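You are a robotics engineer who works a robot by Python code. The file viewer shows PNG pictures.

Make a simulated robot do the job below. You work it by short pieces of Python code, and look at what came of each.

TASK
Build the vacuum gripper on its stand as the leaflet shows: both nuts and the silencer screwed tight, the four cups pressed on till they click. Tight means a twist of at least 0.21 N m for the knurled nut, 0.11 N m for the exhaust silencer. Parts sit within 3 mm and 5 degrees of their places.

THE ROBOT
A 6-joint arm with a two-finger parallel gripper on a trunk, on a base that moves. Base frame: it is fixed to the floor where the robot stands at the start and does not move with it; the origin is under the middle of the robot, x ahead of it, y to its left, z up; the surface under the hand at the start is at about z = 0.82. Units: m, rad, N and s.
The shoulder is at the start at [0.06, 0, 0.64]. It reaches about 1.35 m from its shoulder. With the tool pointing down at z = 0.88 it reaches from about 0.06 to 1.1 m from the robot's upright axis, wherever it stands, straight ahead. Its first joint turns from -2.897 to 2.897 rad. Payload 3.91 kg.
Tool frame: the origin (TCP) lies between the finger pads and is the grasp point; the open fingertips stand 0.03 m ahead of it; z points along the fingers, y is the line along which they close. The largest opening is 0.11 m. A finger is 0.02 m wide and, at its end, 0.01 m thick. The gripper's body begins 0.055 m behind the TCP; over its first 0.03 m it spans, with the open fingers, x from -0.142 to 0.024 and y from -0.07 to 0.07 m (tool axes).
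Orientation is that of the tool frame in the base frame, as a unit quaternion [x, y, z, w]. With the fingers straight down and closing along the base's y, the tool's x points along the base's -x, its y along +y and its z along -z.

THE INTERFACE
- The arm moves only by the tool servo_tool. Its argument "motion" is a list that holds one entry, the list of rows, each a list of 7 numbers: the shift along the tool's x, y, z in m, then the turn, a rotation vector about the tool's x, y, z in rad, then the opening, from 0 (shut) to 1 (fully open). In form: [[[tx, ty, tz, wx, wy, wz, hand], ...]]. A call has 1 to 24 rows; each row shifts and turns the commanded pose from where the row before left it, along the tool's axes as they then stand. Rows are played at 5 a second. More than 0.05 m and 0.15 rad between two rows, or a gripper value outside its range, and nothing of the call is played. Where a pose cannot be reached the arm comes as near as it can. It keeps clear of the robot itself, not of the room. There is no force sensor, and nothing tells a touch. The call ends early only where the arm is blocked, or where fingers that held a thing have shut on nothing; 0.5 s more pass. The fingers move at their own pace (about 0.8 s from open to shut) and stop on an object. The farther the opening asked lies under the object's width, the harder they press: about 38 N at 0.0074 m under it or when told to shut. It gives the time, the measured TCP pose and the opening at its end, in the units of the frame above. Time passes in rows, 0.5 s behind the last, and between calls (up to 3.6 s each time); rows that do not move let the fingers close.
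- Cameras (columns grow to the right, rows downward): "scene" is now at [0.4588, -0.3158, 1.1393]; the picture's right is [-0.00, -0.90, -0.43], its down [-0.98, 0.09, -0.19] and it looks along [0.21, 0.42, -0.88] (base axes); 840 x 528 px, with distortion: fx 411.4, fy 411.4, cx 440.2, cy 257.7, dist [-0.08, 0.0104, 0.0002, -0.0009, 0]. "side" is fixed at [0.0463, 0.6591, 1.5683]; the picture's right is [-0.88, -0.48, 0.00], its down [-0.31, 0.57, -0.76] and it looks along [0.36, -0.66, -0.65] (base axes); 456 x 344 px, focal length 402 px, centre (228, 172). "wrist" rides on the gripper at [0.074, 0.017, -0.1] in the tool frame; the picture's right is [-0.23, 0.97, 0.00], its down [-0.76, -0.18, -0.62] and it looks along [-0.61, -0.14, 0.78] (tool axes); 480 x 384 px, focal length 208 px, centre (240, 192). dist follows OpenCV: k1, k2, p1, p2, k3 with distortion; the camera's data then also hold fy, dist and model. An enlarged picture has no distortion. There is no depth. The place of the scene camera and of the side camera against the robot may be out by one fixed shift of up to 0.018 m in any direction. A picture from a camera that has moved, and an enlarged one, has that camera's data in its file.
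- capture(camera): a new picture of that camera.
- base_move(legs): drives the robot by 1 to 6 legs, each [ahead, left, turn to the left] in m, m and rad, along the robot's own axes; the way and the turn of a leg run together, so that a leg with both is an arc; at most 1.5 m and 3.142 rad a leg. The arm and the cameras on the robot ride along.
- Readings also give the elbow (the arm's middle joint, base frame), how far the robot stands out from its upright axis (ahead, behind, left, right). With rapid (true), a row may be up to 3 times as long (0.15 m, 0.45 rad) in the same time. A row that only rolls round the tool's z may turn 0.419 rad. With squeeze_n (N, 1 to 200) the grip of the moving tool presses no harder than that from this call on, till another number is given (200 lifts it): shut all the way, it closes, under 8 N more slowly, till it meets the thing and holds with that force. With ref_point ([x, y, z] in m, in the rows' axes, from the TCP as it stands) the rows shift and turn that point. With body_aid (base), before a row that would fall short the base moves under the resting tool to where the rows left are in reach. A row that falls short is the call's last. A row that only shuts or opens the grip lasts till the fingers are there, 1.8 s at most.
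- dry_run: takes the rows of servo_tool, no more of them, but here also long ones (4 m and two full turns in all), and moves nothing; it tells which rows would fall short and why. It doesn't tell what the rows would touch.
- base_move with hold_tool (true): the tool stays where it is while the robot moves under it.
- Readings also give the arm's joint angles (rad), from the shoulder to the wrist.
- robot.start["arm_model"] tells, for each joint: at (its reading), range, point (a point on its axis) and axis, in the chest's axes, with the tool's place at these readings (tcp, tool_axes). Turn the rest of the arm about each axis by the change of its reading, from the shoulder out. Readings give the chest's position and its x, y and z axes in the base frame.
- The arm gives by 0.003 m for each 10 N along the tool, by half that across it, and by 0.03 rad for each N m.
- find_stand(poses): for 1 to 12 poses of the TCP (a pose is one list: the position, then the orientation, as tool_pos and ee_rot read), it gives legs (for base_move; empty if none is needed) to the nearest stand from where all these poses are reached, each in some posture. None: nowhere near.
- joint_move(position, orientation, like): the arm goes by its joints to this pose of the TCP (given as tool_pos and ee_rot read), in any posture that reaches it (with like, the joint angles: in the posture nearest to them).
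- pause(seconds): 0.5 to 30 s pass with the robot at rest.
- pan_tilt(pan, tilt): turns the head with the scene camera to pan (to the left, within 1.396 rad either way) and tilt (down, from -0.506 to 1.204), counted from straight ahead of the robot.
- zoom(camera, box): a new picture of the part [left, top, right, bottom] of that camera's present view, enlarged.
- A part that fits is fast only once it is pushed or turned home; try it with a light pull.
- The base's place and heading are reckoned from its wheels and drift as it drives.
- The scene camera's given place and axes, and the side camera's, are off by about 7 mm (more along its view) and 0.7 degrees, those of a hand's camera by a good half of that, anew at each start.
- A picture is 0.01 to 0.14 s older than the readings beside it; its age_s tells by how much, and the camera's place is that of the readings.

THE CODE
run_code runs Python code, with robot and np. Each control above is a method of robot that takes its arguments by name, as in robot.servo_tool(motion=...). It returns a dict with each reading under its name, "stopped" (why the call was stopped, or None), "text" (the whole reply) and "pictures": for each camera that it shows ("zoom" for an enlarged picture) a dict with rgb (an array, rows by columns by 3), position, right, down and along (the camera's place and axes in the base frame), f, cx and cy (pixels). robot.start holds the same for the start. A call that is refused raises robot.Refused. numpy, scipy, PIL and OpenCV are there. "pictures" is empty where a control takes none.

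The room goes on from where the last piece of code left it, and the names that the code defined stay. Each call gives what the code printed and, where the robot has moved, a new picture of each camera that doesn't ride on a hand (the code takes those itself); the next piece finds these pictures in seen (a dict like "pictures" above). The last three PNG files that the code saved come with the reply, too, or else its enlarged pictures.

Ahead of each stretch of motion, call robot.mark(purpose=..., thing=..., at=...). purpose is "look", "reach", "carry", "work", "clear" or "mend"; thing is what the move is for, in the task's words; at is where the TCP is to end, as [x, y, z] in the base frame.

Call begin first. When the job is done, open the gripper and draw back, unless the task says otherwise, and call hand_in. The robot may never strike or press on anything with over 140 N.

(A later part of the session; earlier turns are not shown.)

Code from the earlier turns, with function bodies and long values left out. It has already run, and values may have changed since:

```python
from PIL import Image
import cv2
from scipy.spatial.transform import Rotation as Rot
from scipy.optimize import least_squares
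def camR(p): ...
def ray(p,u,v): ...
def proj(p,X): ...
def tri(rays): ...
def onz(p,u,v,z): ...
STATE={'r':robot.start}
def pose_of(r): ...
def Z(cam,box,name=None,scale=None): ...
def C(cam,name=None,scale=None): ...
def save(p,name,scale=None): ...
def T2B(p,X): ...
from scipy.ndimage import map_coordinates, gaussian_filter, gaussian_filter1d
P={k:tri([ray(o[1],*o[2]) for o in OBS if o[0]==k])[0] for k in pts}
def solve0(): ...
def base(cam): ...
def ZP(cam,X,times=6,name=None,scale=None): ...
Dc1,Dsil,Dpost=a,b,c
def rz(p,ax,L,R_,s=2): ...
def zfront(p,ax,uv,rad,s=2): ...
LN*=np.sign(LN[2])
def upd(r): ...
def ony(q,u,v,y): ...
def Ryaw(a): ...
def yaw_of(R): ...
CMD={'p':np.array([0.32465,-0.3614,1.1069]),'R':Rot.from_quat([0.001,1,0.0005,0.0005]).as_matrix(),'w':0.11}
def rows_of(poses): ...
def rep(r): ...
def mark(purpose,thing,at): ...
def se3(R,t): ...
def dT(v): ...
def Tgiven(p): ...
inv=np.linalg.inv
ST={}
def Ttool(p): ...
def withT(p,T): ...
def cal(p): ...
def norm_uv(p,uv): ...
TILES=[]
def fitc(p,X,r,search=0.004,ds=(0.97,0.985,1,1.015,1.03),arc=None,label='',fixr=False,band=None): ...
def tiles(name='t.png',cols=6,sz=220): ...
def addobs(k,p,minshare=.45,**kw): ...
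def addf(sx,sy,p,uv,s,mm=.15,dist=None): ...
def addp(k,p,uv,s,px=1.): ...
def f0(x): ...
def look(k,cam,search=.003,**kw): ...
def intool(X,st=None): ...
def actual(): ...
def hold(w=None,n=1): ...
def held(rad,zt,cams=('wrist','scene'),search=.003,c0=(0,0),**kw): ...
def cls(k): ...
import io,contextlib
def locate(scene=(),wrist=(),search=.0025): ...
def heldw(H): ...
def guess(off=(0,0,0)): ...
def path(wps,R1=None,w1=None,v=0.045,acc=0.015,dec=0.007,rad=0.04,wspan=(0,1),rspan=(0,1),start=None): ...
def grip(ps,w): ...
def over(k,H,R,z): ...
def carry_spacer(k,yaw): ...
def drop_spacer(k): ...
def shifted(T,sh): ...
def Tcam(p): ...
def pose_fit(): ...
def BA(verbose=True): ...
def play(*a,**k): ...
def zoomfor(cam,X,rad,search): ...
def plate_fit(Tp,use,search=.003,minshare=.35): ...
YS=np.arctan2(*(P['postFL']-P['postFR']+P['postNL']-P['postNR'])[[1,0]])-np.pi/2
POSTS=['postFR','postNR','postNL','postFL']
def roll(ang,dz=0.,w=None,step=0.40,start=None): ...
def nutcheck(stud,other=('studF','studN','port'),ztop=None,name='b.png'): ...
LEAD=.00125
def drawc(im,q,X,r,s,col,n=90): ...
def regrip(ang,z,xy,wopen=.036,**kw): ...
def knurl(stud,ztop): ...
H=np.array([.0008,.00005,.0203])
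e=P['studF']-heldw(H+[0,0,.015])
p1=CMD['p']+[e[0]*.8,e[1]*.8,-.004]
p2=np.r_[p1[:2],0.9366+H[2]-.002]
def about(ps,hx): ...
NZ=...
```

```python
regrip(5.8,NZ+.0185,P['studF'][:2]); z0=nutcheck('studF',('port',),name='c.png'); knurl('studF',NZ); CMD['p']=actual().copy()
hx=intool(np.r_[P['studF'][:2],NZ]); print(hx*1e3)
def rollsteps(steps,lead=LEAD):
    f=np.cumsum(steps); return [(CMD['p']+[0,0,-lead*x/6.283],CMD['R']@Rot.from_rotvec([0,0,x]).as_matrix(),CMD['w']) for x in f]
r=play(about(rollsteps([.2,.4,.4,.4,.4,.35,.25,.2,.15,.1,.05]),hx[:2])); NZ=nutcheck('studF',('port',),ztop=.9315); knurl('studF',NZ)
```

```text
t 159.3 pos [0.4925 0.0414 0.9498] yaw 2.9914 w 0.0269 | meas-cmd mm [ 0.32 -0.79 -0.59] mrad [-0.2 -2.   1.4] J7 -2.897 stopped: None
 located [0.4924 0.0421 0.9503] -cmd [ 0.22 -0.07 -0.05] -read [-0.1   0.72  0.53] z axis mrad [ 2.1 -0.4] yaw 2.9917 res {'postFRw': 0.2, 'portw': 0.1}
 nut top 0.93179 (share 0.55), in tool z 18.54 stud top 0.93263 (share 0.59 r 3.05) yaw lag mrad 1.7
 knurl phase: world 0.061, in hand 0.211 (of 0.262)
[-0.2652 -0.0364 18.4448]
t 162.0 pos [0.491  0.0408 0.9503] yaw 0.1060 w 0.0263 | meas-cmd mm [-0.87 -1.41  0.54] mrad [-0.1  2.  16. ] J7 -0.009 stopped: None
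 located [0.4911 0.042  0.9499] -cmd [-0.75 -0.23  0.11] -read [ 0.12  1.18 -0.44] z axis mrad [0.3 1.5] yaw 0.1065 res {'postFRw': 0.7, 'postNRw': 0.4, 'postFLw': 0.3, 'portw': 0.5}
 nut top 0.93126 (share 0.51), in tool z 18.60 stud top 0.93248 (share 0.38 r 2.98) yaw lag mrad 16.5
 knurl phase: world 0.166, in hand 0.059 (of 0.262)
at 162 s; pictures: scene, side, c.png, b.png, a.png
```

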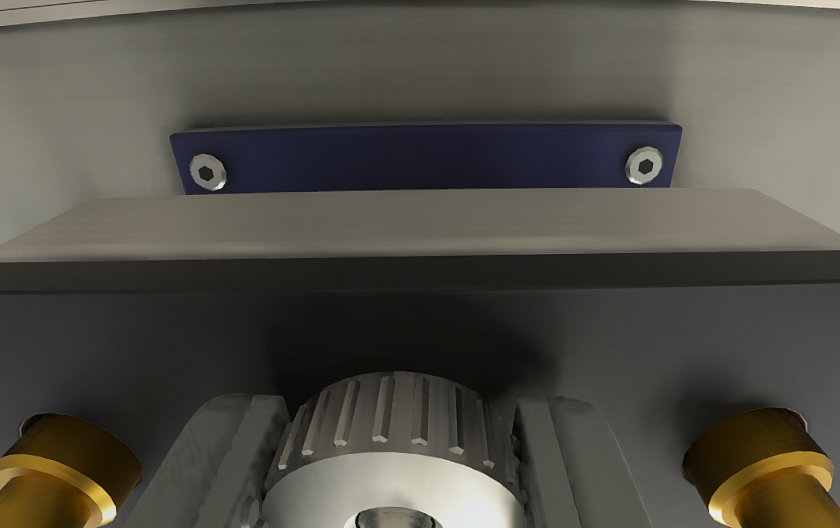

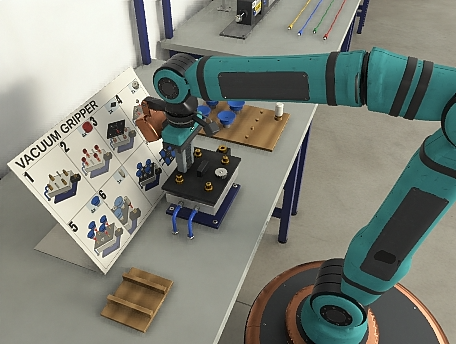

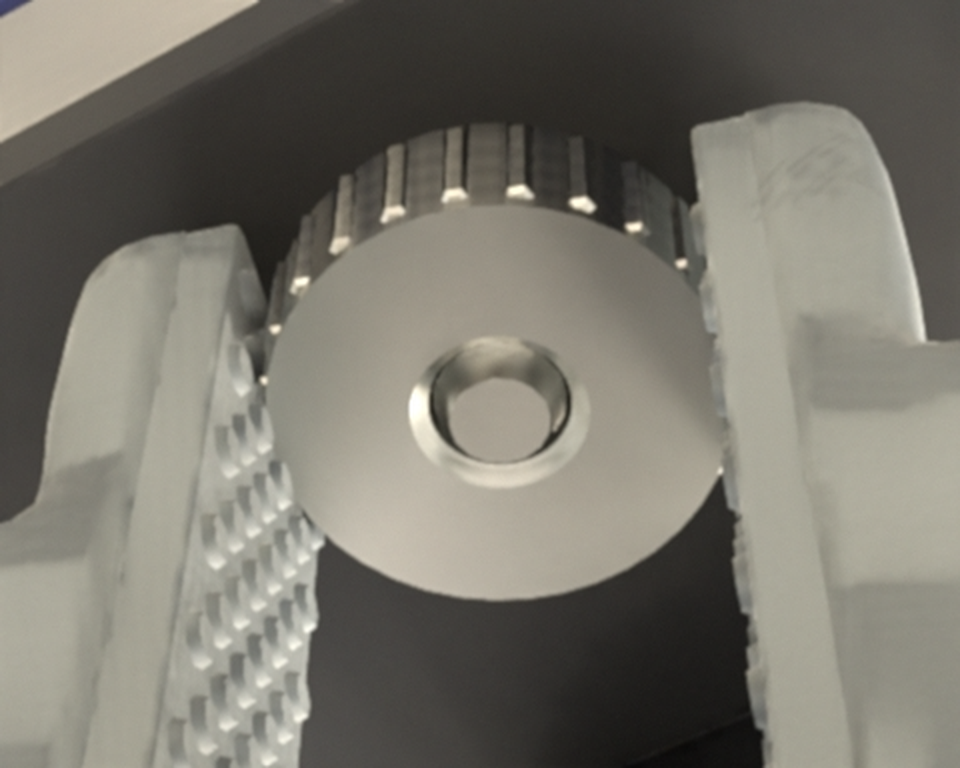

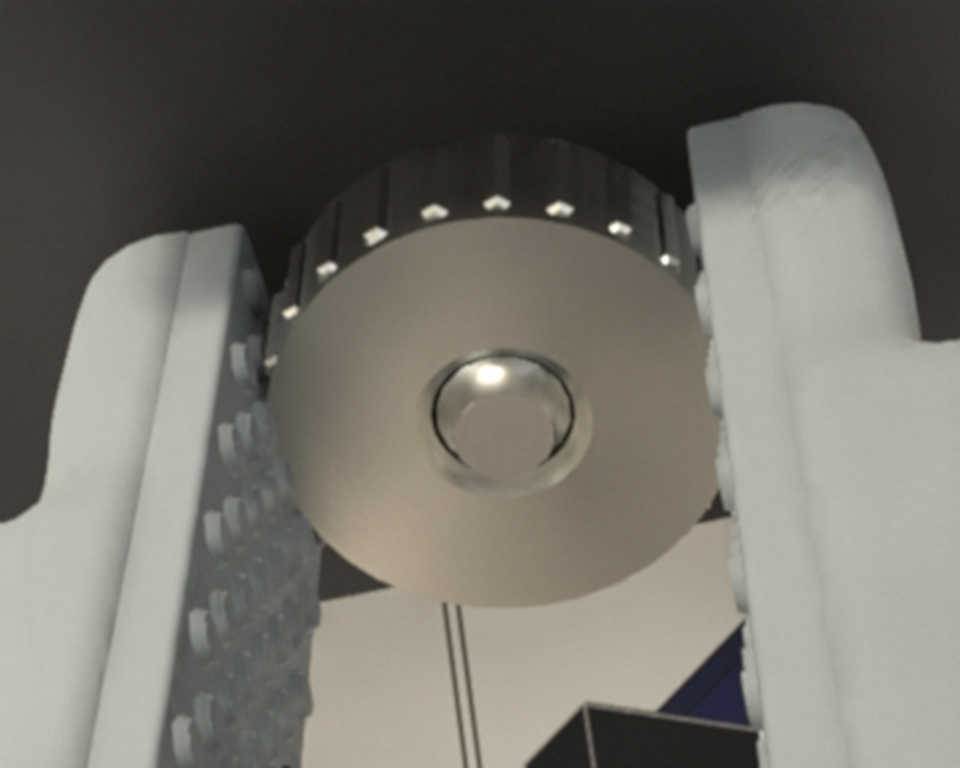

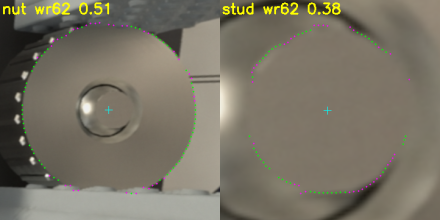

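```python
r=play(roll(.22,step=.22)); NZ=nutcheck('studF',('port',),ztop=.9315); knurl('studF',NZ)
# cup profile from the first side pictures
q=cal(Dc1); im=cv2.resize(Dc1['rgb'],None,fx=2,fy=2,interpolation=cv2.INTER_CUBIC)
print(P['c1'],'rim',rz(Dc1,P['c1'],(271,278),(650,281)),'bellow',rz(Dc1,P['c1'],(317,380),(602,382)),zfront(Dc1,P['c1'],(459,463),.022),'stem',rz(Dc1,P['c1'],(381,488),(537,490)),zfront(Dc1,P['c1'],(459,532),.012),'dot',rz(Dc1,P['c1'],(434,316),(485,316)))
print([P[k] for k in ('c2','c3','c4')])
```

```text
t 163.0 pos [0.4912 0.0413 0.95  ] yaw -0.1221 w 0.0263 | meas-cmd mm [-0.67 -0.91  0.24] mrad [-2.1 -1.9  7.9] J7 0.222 stopped: None
 located [0.4918 0.0422 0.9498] -cmd [-0.02 -0.01  0.07] -read [ 0.65  0.9  -0.17] z axis mrad [ 2.9 -2.2] yaw -0.1221 res {'postFRw': 0.5, 'postNRw': 0.3, 'postFLw': 0.2, 'portw': 0.4}
 nut top 0.93131 (share 0.55), in tool z 18.52 stud top 0.93264 (share 0.45 r 3.02) yaw lag mrad 7.9
 knurl phase: world 0.052, in hand 0.175 (of 0.262)
[ 0.5513 -0.2728  0.8686] rim z 0.8683 dia 0.0581 bellow z 0.8498 dia 0.0441 0.8495 stem z 0.8297 dia 0.0244 0.8299 dot z 0.8617 dia 0.0078
[array([ 0.6355, -0.2619,  0.8686]), array([ 0.5623, -0.3571,  0.8686]), array([ 0.6465, -0.3461,  0.8686])]
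at 163 s; pictures: scene, side, b.png, a.png
```

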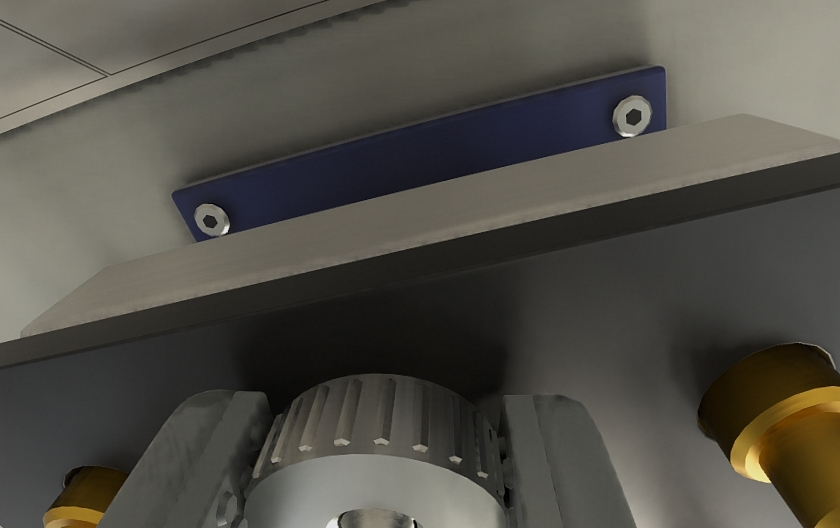

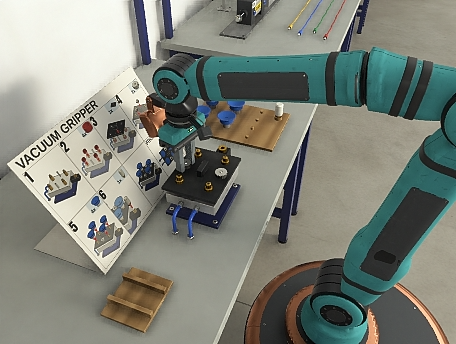

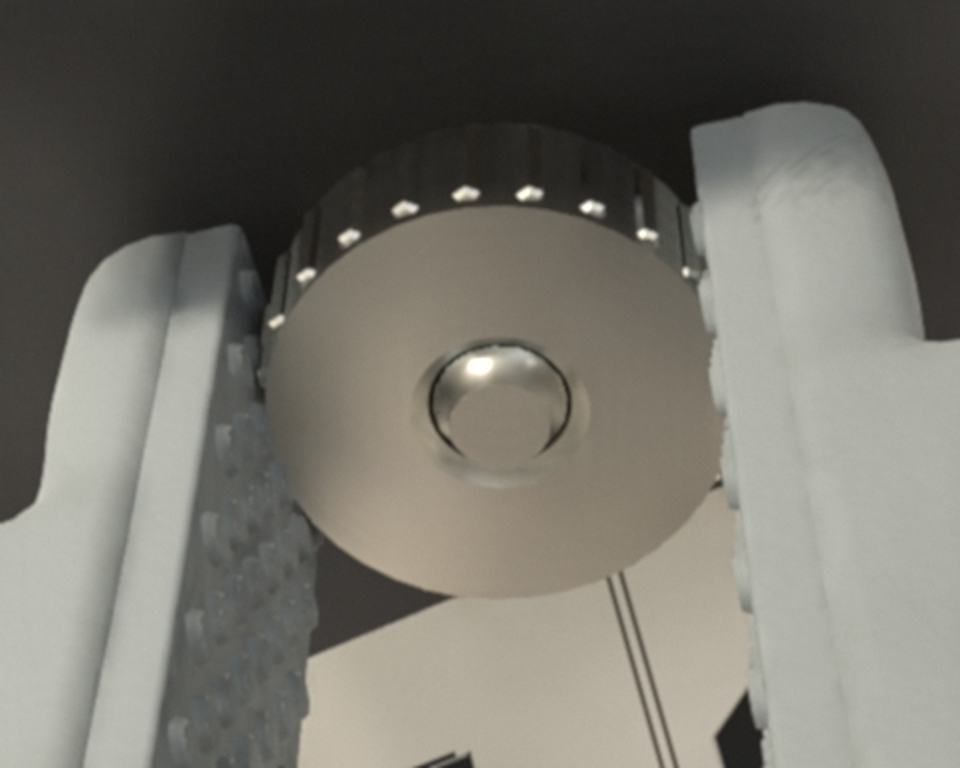

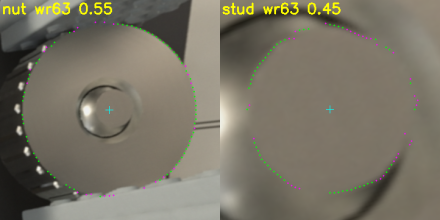

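```python
LB=np.array([0.5658,-0.0805,0.8201])
HANDPTS=np.array([[-.088,y,-.03] for y in(-.045,.045)]+[[-.115,y,-.08] for y in(-.045,.045)]+[[x,y,-.055] for x in(-.03,.03) for y in(-.07,.07)]+[[.12,y,-.09] for y in(-.02,.05)]+[[-.03,0,.055]])
def leafclear(ps):
    m=9
    for p,R,_ in ps:
        X=HANDPTS@R.T+p; X=X[(X[:,1]>-.11)&(X[:,2]<1.11)]
        if len(X): m=min(m,((X-LB)@LN).min())
    return round(m,3)
P['nN']=np.r_[P['studN'][:2],.9314]; P['nF']=np.r_[P['studF'][:2],.9313]
mark('clear','knurled nut',np.r_[CMD['p'][:2],0.99]); play(hold(0.038)); guess(); locate([],POSTS+['port']); knurl('studF',.9313)
CMD['p']=actual().copy()
tgt=np.r_[P['c1'][:2],P['c1'][2]+.014]; mark('reach','cup',tgt)
ps=path([np.r_[CMD['p'][:2],1.005],np.r_[tgt[:2],1.0],tgt],Ryaw(YS),0.074,rad=[(.025,.05),(.09,.07)],rspan=(.15,.7),wspan=(.15,.5),dec=.005); print(leafclear(ps)); assert leafclear(ps)>.025
r=play(ps); guess(); TILES.clear()
locate([],['c1','c3','sil','port']); tiles('a.png'); print(intool(P['c1'])*1e3); C('wrist','b.png')
```

```text
t 164.0 pos [0.4923 0.0409 0.95  ] yaw -0.1321 w 0.0376 | meas-cmd mm [ 0.43 -1.31  0.24] mrad [-2.3 -3.9 -2.1] J7 0.229 stopped: None
 located [0.4916 0.0412 0.9498] -cmd [-0.29 -1.04  0.07] -read [-0.72  0.26 -0.17] z axis mrad [ 3.4 -1.8] yaw -0.1320 res {'postFRw': 0.4, 'postNRw': 0.2, 'postFLw': 0.1, 'portw': 0.3}
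 knurl phase: world 0.050, in hand 0.182 (of 0.262)
0.049
t 168.5 pos [ 0.5516 -0.2733  0.8848] yaw 0.1301 w 0.074 | meas-cmd mm [ 0.32 -0.46  2.21] mrad [ 2.1 -1.9  0.5] J7 -0.639 stopped: None
 located [ 0.5516 -0.2728  0.8834] -cmd [0.28 0.04 0.84] -read [-0.04  0.5  -1.37] z axis mrad [1.9 1.9] yaw 0.1305 res {'c1w': 0.5, 'c3w': 0.2}
[ 0.3137 -0.0264 14.8409]
at 169 s; pictures: scene, side, a.png, b.png
```

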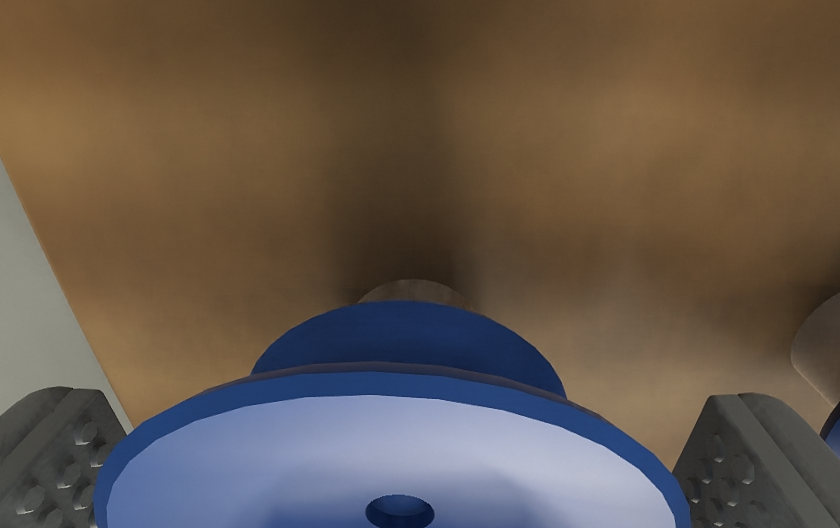

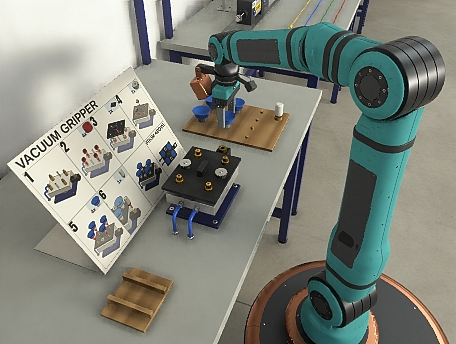

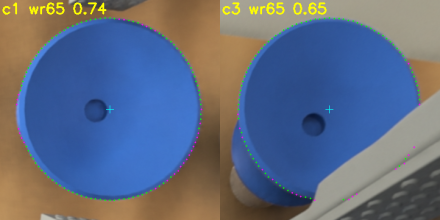

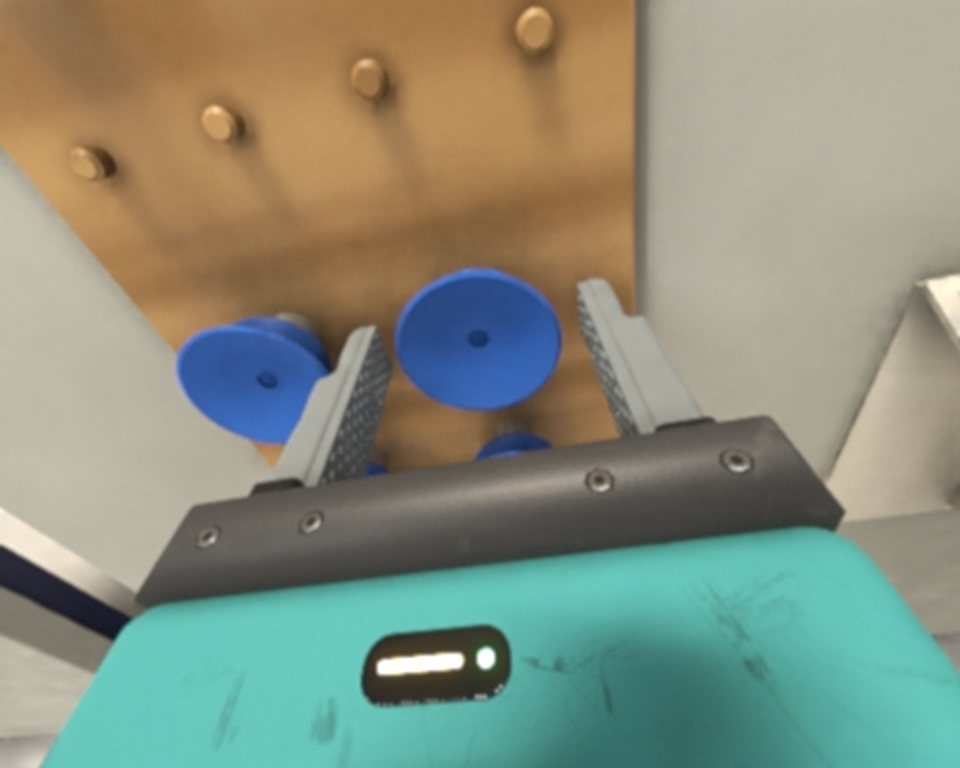

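```python
def edgepts(p,q,Tc,r,h,th,px):
    X=(np.c_[r*np.cos(th),r*np.sin(th),np.full(len(th),h),np.ones(len(th))]@Tc.T)[:,:3]
    X2=(np.c_[r*np.cos(th+.001),r*np.sin(th+.001),np.full(len(th),h),np.ones(len(th))]@Tc.T)[:,:3]
    uv=proj(q,X); t=proj(q,X2)-uv; t/=np.linalg.norm(t,axis=1)[:,None]; n=np.c_[-t[:,1],t[:,0]]
    d=np.arange(-px,px+.01,.25); S=uv[:,None]+n[:,None]*d[None,:,None]-.5
    if '_f' not in p: p['_f']=p['rgb'].astype(np.float32)
    g=np.sqrt(sum(gaussian_filter1d(map_coordinates(p['_f'][...,k],[S[...,1],S[...,0]],order=1,mode='nearest'),4,axis=1,order=1)**2 for k in range(3)))*4
    j=g.argmax(1); Hh,Ww=p['rgb'].shape[:2]
    ok=(j>1)&(j<len(d)-2)&(g.max(1)>1.0)&(uv[:,0]>3)&(uv[:,0]<Ww-3)&(uv[:,1]>3)&(uv[:,1]<Hh-3)
    return th[ok],(uv+n*d[j][:,None])[ok],n[ok]
# camera, radius, height, middle of arc (0: toward the camera), half width
CUP=[['scene',.0289,0.,0,1.0],['scene',.0269,0.,0,1.3],['scene',.022,-.0193,0,1.0],['scene',.012,-.039,0,.7],['wrist',.0289,0.,np.pi,1.1],['wrist',.004,-.007,0,np.pi]]
def revfit(model,Tc,pics,pxs=(8,4,2.5),learn=False,name=None,tiltsig=.2):
    qs={c:cal(p) for c,p in pics.items()}
    for px in pxs:
        E=[]
        for m in model:
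            cam,r,h,a0,hw=m; c=(inv(Tc)@np.r_[qs[cam]['position'],1]); a=np.arctan2(c[1],c[0])+a0
            E.append(edgepts(pics[cam],qs[cam],Tc,r,h,a+np.linspace(-hw,hw,50),px))
        def f(x):
            T=Tc@dT(np.r_[x[:2],0,x[2:5]]); out=[x[:2]/tiltsig]
            for i,(m,(th,uv,n)) in enumerate(zip(model,E)):
                if not len(th): continue
                r,h=(m[1]+x[5+2*i],m[2]+x[6+2*i]) if learn else m[1:3]
                X=(np.c_[r*np.cos(th),r*np.sin(th),np.full(len(th),h),np.ones(len(th))]@T.T)[:,:3]
                out.append(((proj(qs[m[0]],X)-uv)*n).sum(1))
                if learn: out.append([x[5+2*i]/.0001,x[6+2*i]/(.000005 if m[2]==0 else .001)])
            return np.concatenate(out)
        s_=least_squares(f,np.zeros(5+(2*len(model) if learn else 0)),x_scale=1e-3,loss='cauchy',f_scale=max(.7,px/3)); x=s_.x; Tc=Tc@dT(np.r_[x[:2],0,x[2:5]])
        if learn:
            for i,m in enumerate(model): m[1]+=x[5+2*i]; m[2]+=0 if m[2]==0 else x[6+2*i]
    if name:
        ims=[]
        for cam,p in pics.items():
            im=np.clip(p['rgb']*1.3,0,255).astype(np.uint8).copy()
            for m,(th,uv,n) in zip(model,E):
                if m[0]!=cam or not len(th): continue
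                X=(np.c_[m[1]*np.cos(th),m[1]*np.sin(th),np.full(len(th),m[2]),np.ones(len(th))]@Tc.T)[:,:3]; pr=proj(qs[cam],X); e=np.abs(((pr-uv)*n).sum(1))
                for (u,v),e_ in list(zip(pr,e))[::2]: cv2.circle(im,(int(u),int(v)),1,(0,255,0) if e_<1.2 else (255,0,255),-1)
            ims.append(cv2.resize(im,None,fx=528/im.shape[0],fy=528/im.shape[0]))
        Image.fromarray(np.hstack(ims)).save(name)
    print(' fit: points',[len(e[0]) for e in E],'median px %.2f'%np.median(np.abs(s_.fun)),'top',Tc[:3,3],'axis mrad',np.round(Tc[:2,2]*1e3,1),'in tool',np.round(intool(Tc[:3,3])*1e3,2))
    return Tc
def cuppics(): return {'scene':base('scene'),'wrist':Z('wrist',[175,118,305,222])}
Tc=revfit(CUP,se3(np.eye(3),P['c1']),cuppics(),pxs=(5,3,2.5),learn=True,name='a.png',tiltsig=1e-5)
print(CUP)
```

```text
fit: points [50, 38, 50, 50, 50, 50] median px 0.22 top [ 0.5514 -0.2728  0.8689] axis mrad [-0. -0.] in tool [ 0.22  0.02 14.5 ]
[['scene', np.float64(0.02903393466747376), 0.0, 0, 1.0], ['scene', np.float64(0.02712380818759538), 0.0, 0, 1.3], ['scene', np.float64(0.02185740000892168), np.float64(-0.01844076093693355), 0, 1.0], ['scene', np.float64(0.011999850680460228), np.float64(-0.0390841121381541), 0, 0.7], ['wrist', np.float64(0.028802261591017984), 0.0, 3.141592653589793, 1.1], ['wrist', np.float64(0.003919367118130322), np.float64(-0.007315071918619427), 0, 3.141592653589793]]
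at 169 s; pictures: a.png
```

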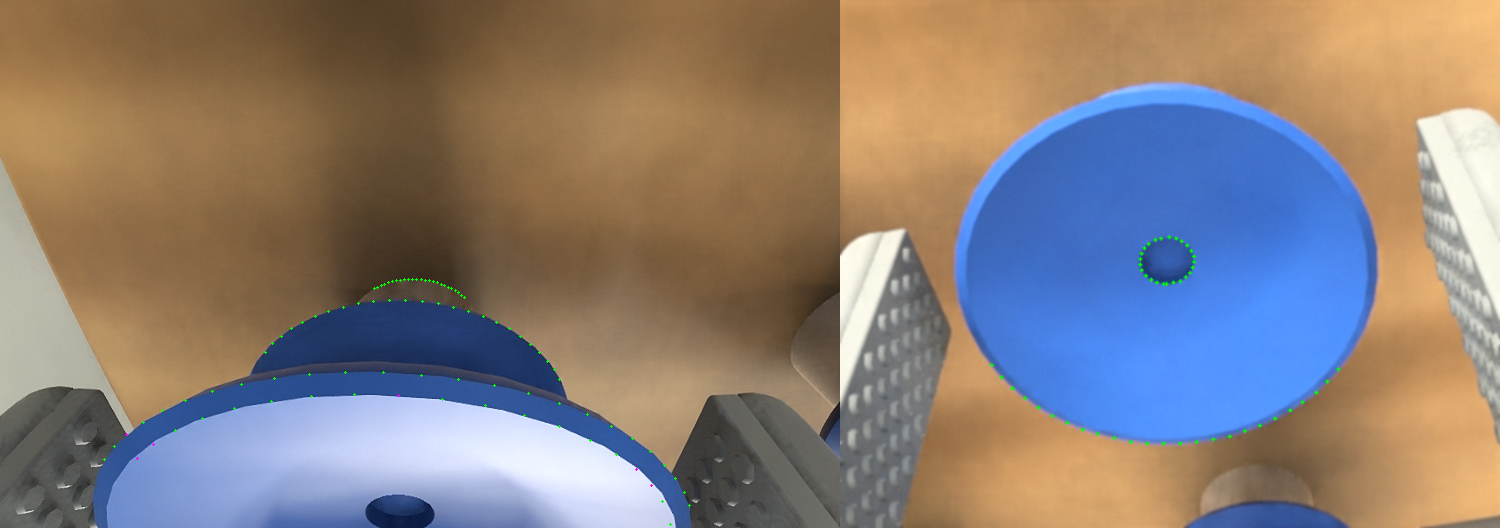

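```python
CUP.append(['wrist',.0270,0.,0,1.2])
Ttc=inv(ST[STATE['n']])@Tc
CMD['p']=actual().copy()
r=play(hold(0.)); guess()
def cupheld(name='a.png',pxs=(7,4,2.5)):
    global Ttc
    Tc=revfit(CUP,ST[STATE['n']]@Ttc,cuppics(),name=name,pxs=pxs); Ttc=inv(ST[STATE['n']])@Tc; return Tc
Tc=cupheld(); ZP('side',P['c1']-[0,0,.01],8,'c.png')
```

```text
t 169.5 pos [ 0.5496 -0.2729  0.8836] yaw 0.1301 w 0.0554 | meas-cmd mm [-1.96 -0.1   0.17] mrad [ 2.1 -1.9  0.5] J7 -0.641 stopped: None
 fit: points [50, 37, 50, 50, 50, 50, 50] median px 0.37 top [ 0.5509 -0.2727  0.8695] axis mrad [-1.3 -1.9] in tool [-0.14  0.08 14.02]
at 170 s; pictures: scene, side, a.png, c.png
```

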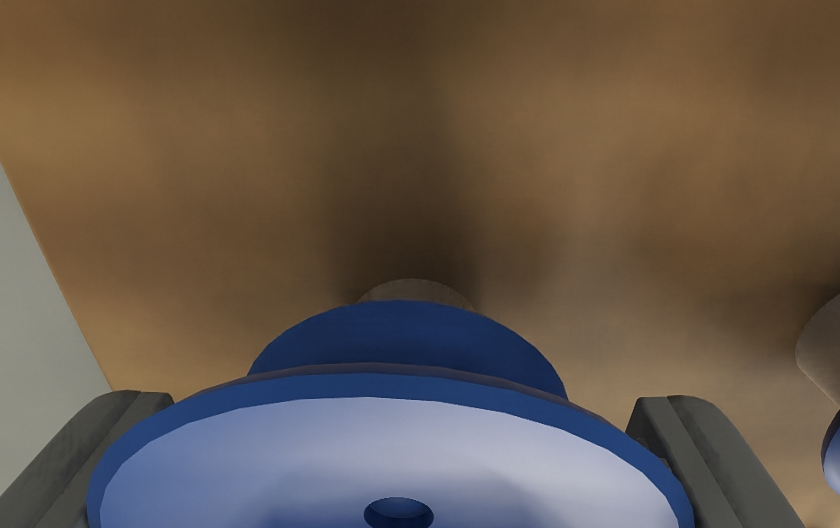

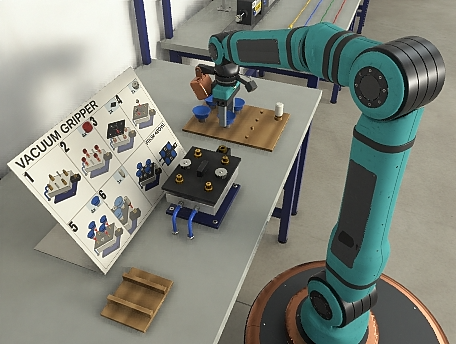

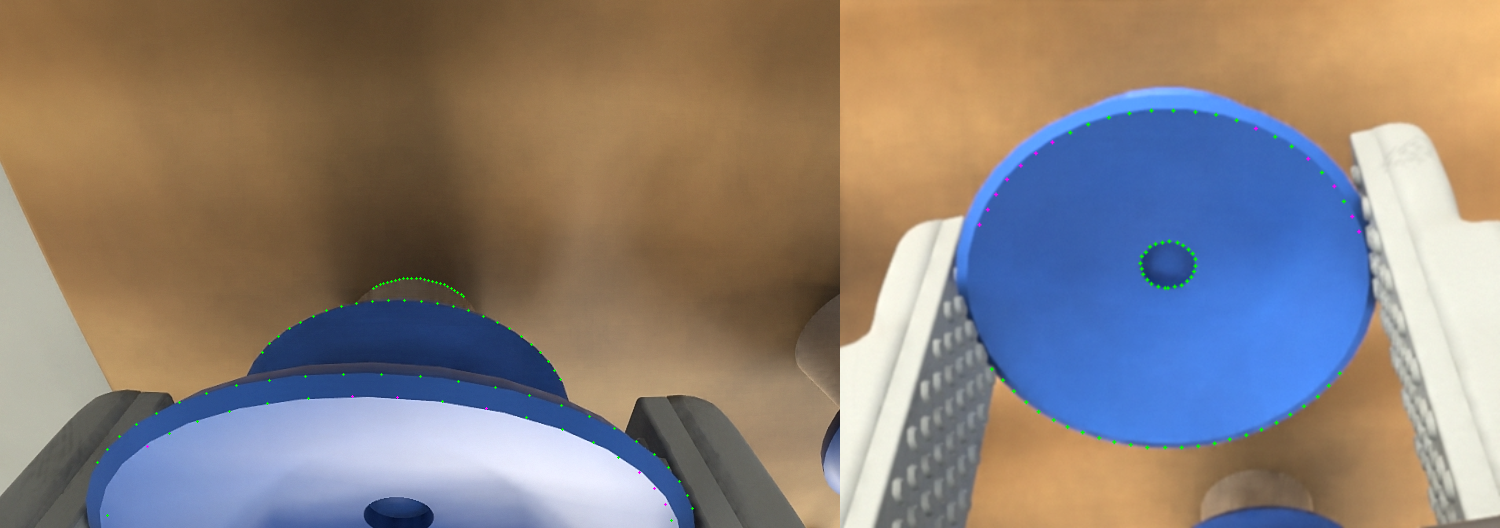

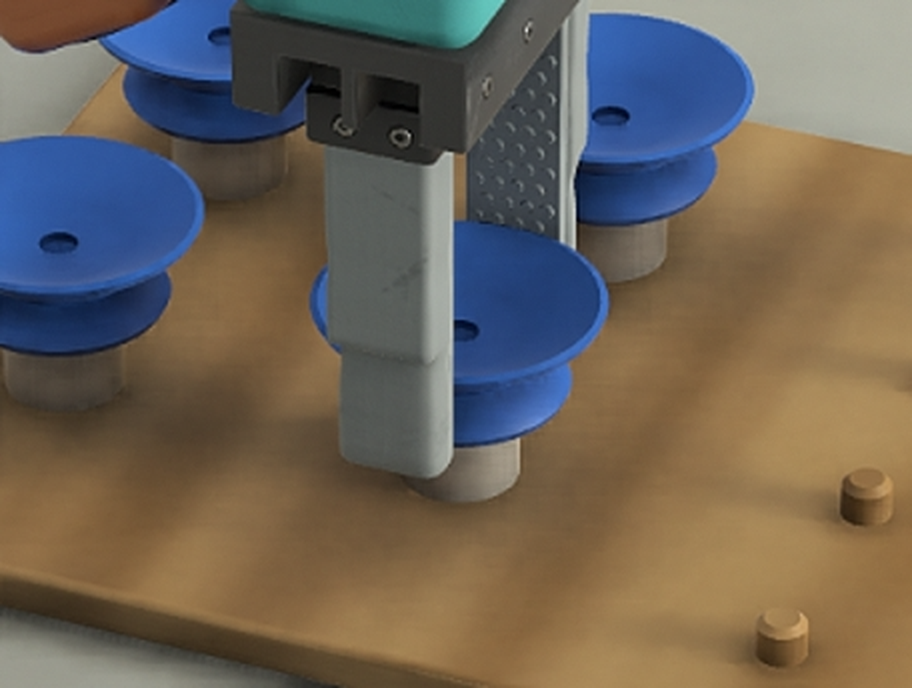

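```python
def carry_cup(k):
    R=Ryaw(YS); B=(Ttc@[0,0,-.039,1])[:3]; tgt=over(k,B,R,0.9346+.005+B[2]); mark('carry','cup',tgt)
    ps=path([np.r_[CMD['p'][:2],1.02],np.r_[tgt[:2],1.028],tgt],R,rad=[(.075,.09),(.07,.025)],acc=.01,dec=.004); lc=leafclear(ps); print(len(ps),lc); assert lc>.025
    play(ps); guess(); TILES.clear()
    locate(['nN','nF'],[x for x in POSTS if x!=k and x not in DONE]+['nN','nF','port']); tiles('b.png')
    Tc=cupheld(); e=(Tc@[0,0,-.039,1])[:3]-P[k]; print('stem - post mm',e*1e3); return e
DONE=[]
e=carry_cup('postNL'); ZP('side',P['postNL']+[0,0,.015],8,'c.png')
```

```text
20 0.105
t 174.6 pos [0.4011 0.0833 0.9921] yaw 0.1301 w 0.0554 | meas-cmd mm [-0.93  0.46 -0.52] mrad [-0.3  4.   0.5] J7 0.108 stopped: None
 located [0.4014 0.0838 0.9919] -cmd [-0.63  1.   -0.74] -read [ 0.3   0.54 -0.21] z axis mrad [-1.1  1. ] yaw 0.1306 res {'nNs': 0.2, 'postNRw': 0.5, 'postFLw': 0.8, 'nNw': 0.7, 'nFw': 0.3, 'portw': 0.4}
 fit: points [50, 39, 50, 50, 50, 50, 50] median px 0.44 top [0.4016 0.084  0.9779] axis mrad [0.9 0.6] in tool [-0.22  0.08 14.04]
stem - post mm [-0.5821  1.0092  4.0326]
at 175 s; pictures: scene, side, b.png, a.png, c.png
```

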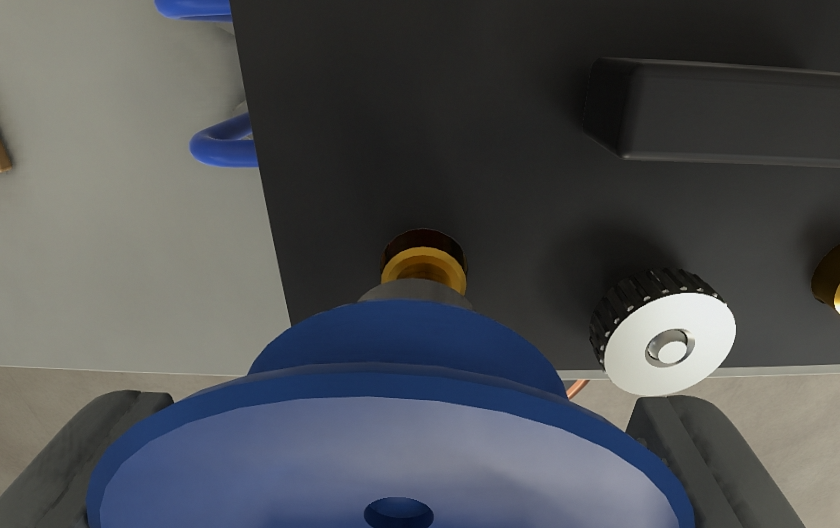

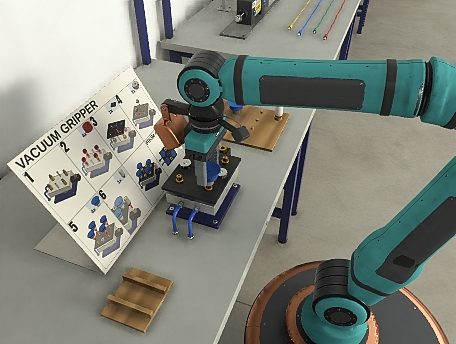

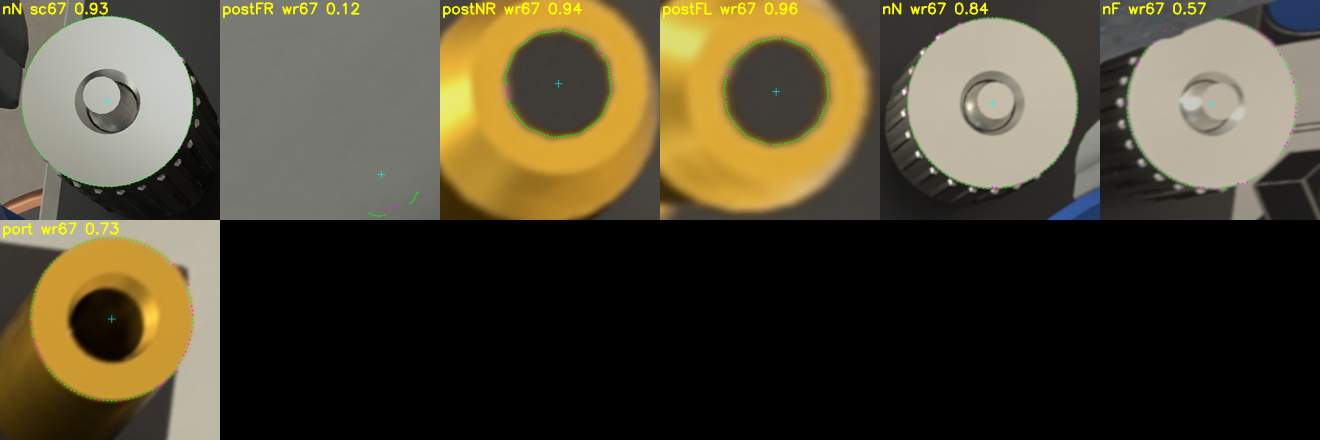

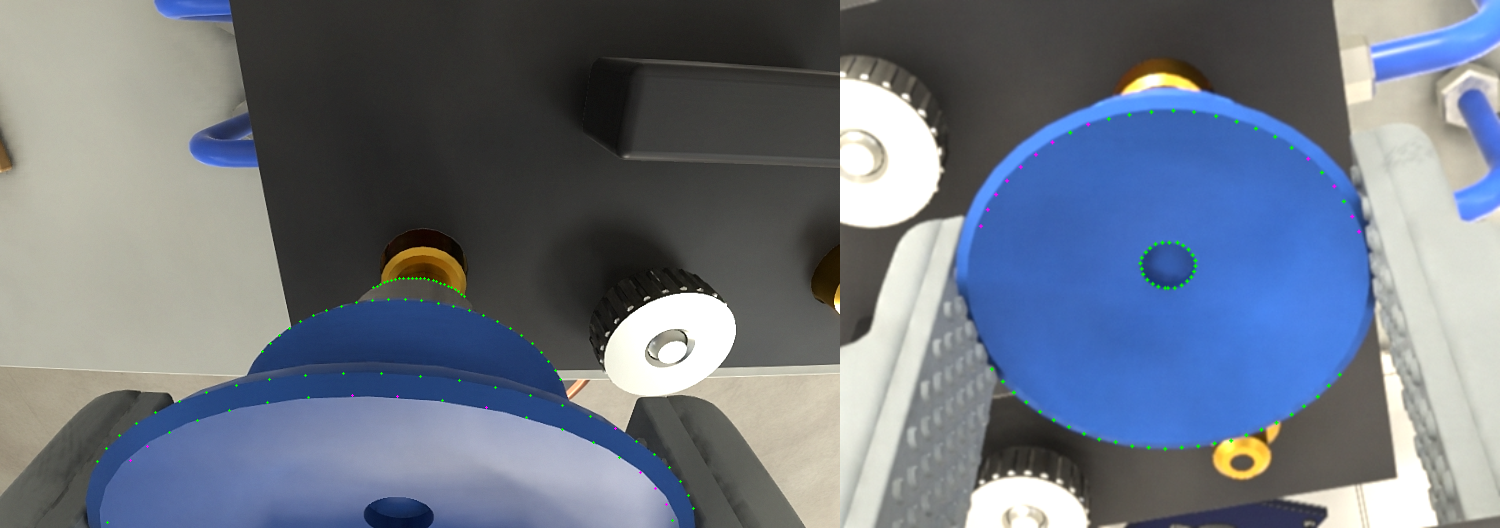

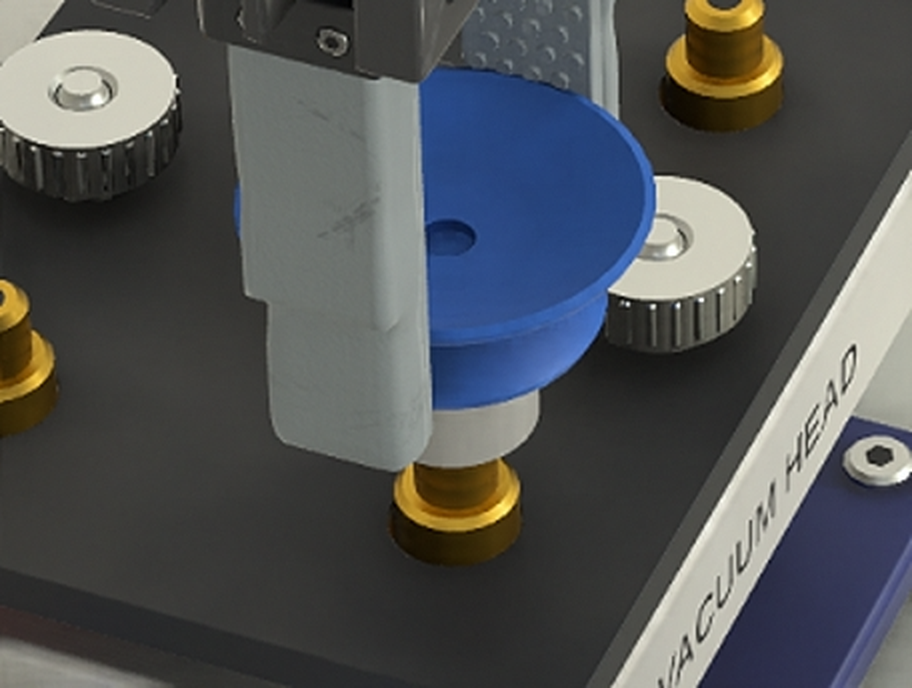

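```python
def cupstate(k,side=True):
    guess(); TILES.clear()
    with contextlib.redirect_stdout(io.StringIO()): locate(['nN','nF'],['nN','nF','port'],search=.006)
    TILES.clear(); locate(['nN','nF'],[x for x in POSTS if x!=k and x not in DONE]+['nN','nF','port'],search=.0015); TILES.clear()
    Tc=cupheld(); e=(Tc@[0,0,-.039,1])[:3]-P[k]; print('stem - post mm',e*1e3)
    if side: ZP('side',P[k]+[0,0,.01],8,'c.png')
    return e
CMD['p']=actual().copy()
p1=CMD['p']+[-e[0]*.9,-e[1]*.9,-.002]; p2=np.r_[p1[:2],CMD['p'][2]-e[2]-.007]
r=play(path([p1,p2],v=.003,acc=.003,dec=.002,rad=.001)); e=cupstate('postNL')
```

```text
t 175.8 pos [0.4016 0.0813 0.9832] yaw 0.1301 w 0.0554 | meas-cmd mm [-0.32 -1.63  2.34] mrad [ 2.3 -3.9  0.5] J7 0.105 stopped: None
 located [0.4014 0.0827 0.9829] -cmd [-0.53 -0.27  2.01] -read [-0.21  1.36 -0.33] z axis mrad [2.5 2.7] yaw 0.1308 res {'nNs': 0.4, 'postNRw': 0.5, 'postFLw': 0.8, 'nNw': 0.4, 'nFw': 0.8, 'portw': 0.4}
 fit: points [50, 38, 50, 50, 50, 50, 50] median px 0.41 top [0.4016 0.0828 0.9688] axis mrad [-14.   -2.7] in tool [-0.23  0.09 14.03]
stem - post mm [ 0.0539 -0.0082 -4.9771]
at 176 s; pictures: scene, side, a.png, c.png
```

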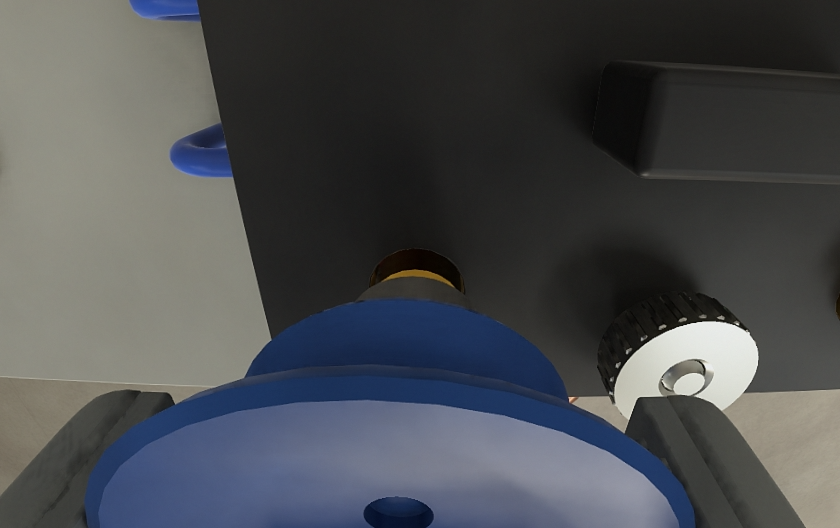

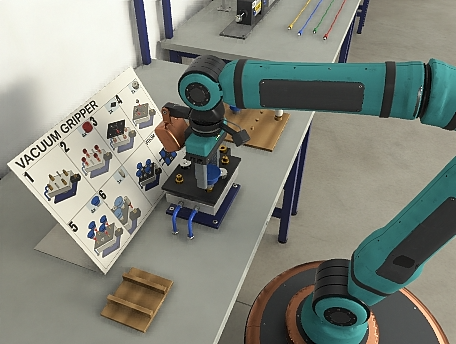

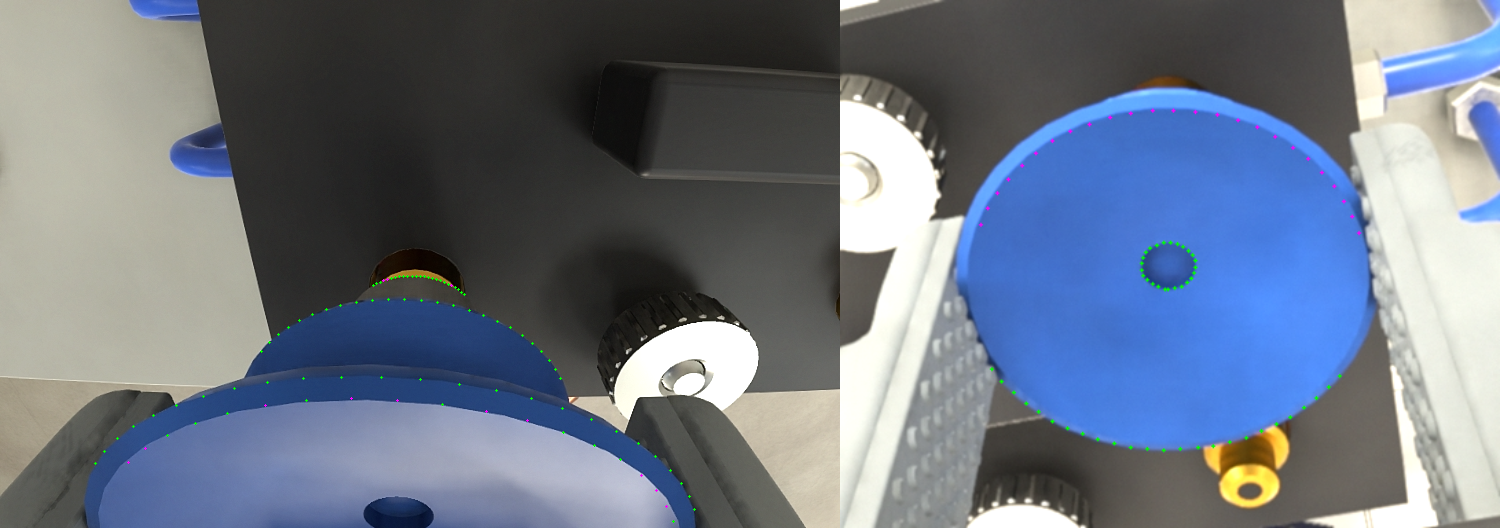

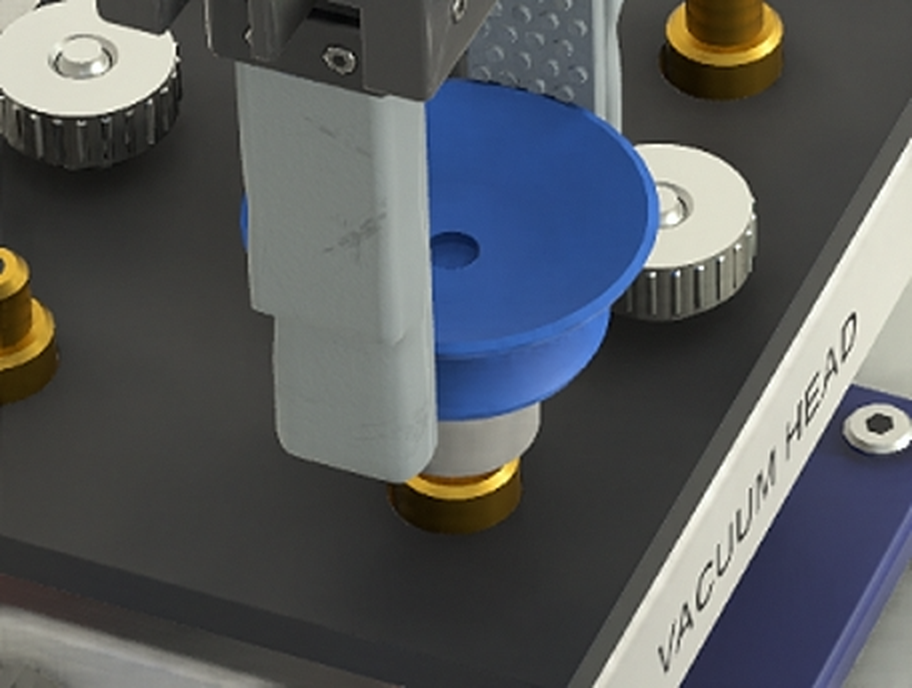

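```python
mark('work','cup',np.r_[P['postNL'][:2],.976])
p1=CMD['p']+[.0005,.0001,-.001]; p2=p1-[0,0,.008]
r=play(path([p1,p2],v=.002,acc=.002,dec=.002,rad=.001)); e=cupstate('postNL')
```

```text
t 177.2 pos [0.402 0.083 0.978] yaw 0.1301 w 0.0554 | meas-cmd mm [-0.42 -0.03  6.14] mrad [ 2.3 -3.9  0.5] J7 0.105 stopped: None
 located [0.4014 0.0827 0.9774] -cmd [-1.06 -0.35  5.56] -read [-0.63 -0.31 -0.58] z axis mrad [3.6 2.7] yaw 0.1306 res {'nFw': 0.9, 'nNs': 0.2, 'postNRw': 0.4, 'postFLw': 0.7, 'nNw': 0.3, 'portw': 0.4}
 fit: points [50, 38, 50, 50, 50, 50, 50] median px 0.43 top [0.4016 0.0829 0.9634] axis mrad [-16.1  -2.9] in tool [-0.24  0.1  14.05]
stem - post mm [  0.1329   0.0389 -10.4425]
at 177 s; pictures: scene, side, a.png, c.png
```

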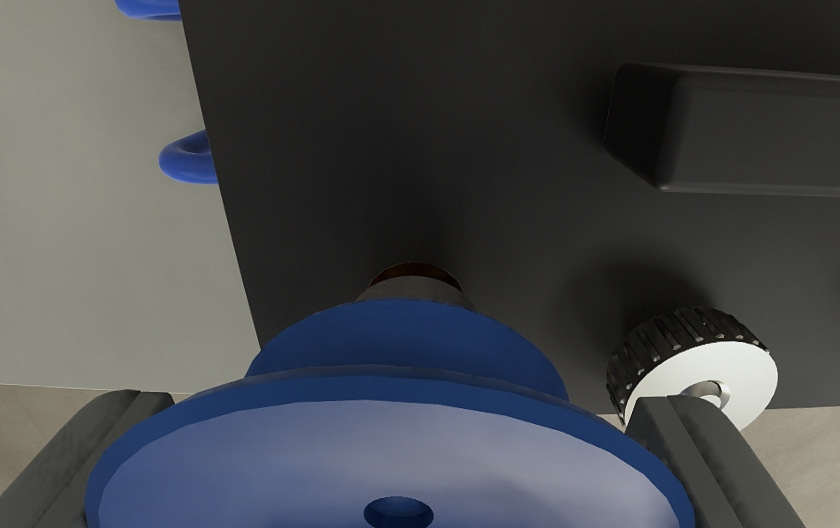

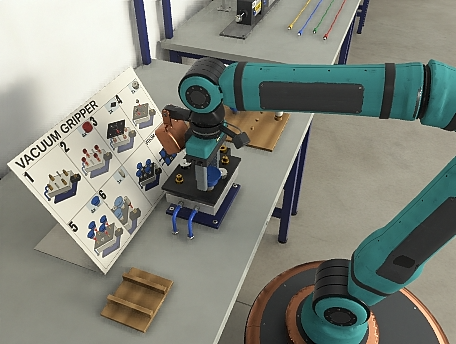

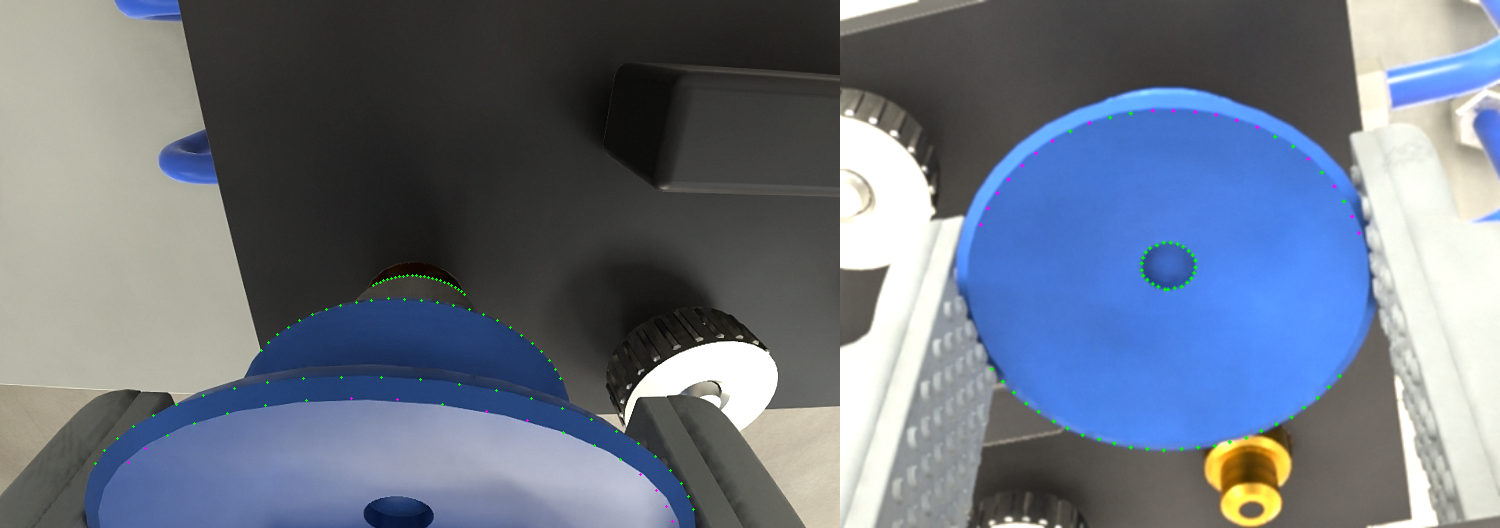

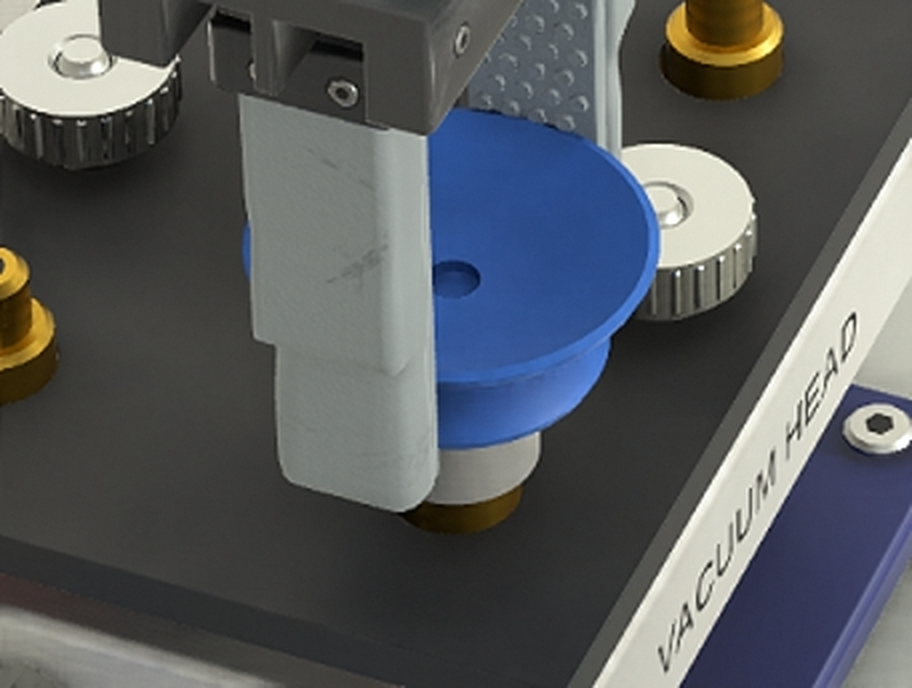

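```python
r=play(path([CMD['p']+[.0004,0,-.005]],v=.002,acc=.002,dec=.002)); e=cupstate('postNL')
```

```text
t 178.1 pos [0.4022 0.0831 0.9779] yaw 0.1301 w 0.0554 | meas-cmd mm [-0.62  0.07 11.04] mrad [ 2.1 -1.9  0.5] J7 0.105 stopped: None
 located [0.4015 0.0827 0.9769] -cmd [-1.3  -0.33 10.07] -read [-0.67 -0.4  -0.98] z axis mrad [1.1 2.3] yaw 0.1307 res {'nNs': 0.4, 'postNRw': 0.5, 'postFLw': 0.7, 'nNw': 0.4, 'portw': 0.4}
 fit: points [50, 37, 50, 50, 50, 50, 50] median px 0.42 top [0.4017 0.0829 0.9629] axis mrad [-13.2  -2.3] in tool [-0.22  0.09 14.01]
stem - post mm [  0.1271   0.0163 -10.9025]
at 178 s; pictures: scene, side, a.png, c.png
```

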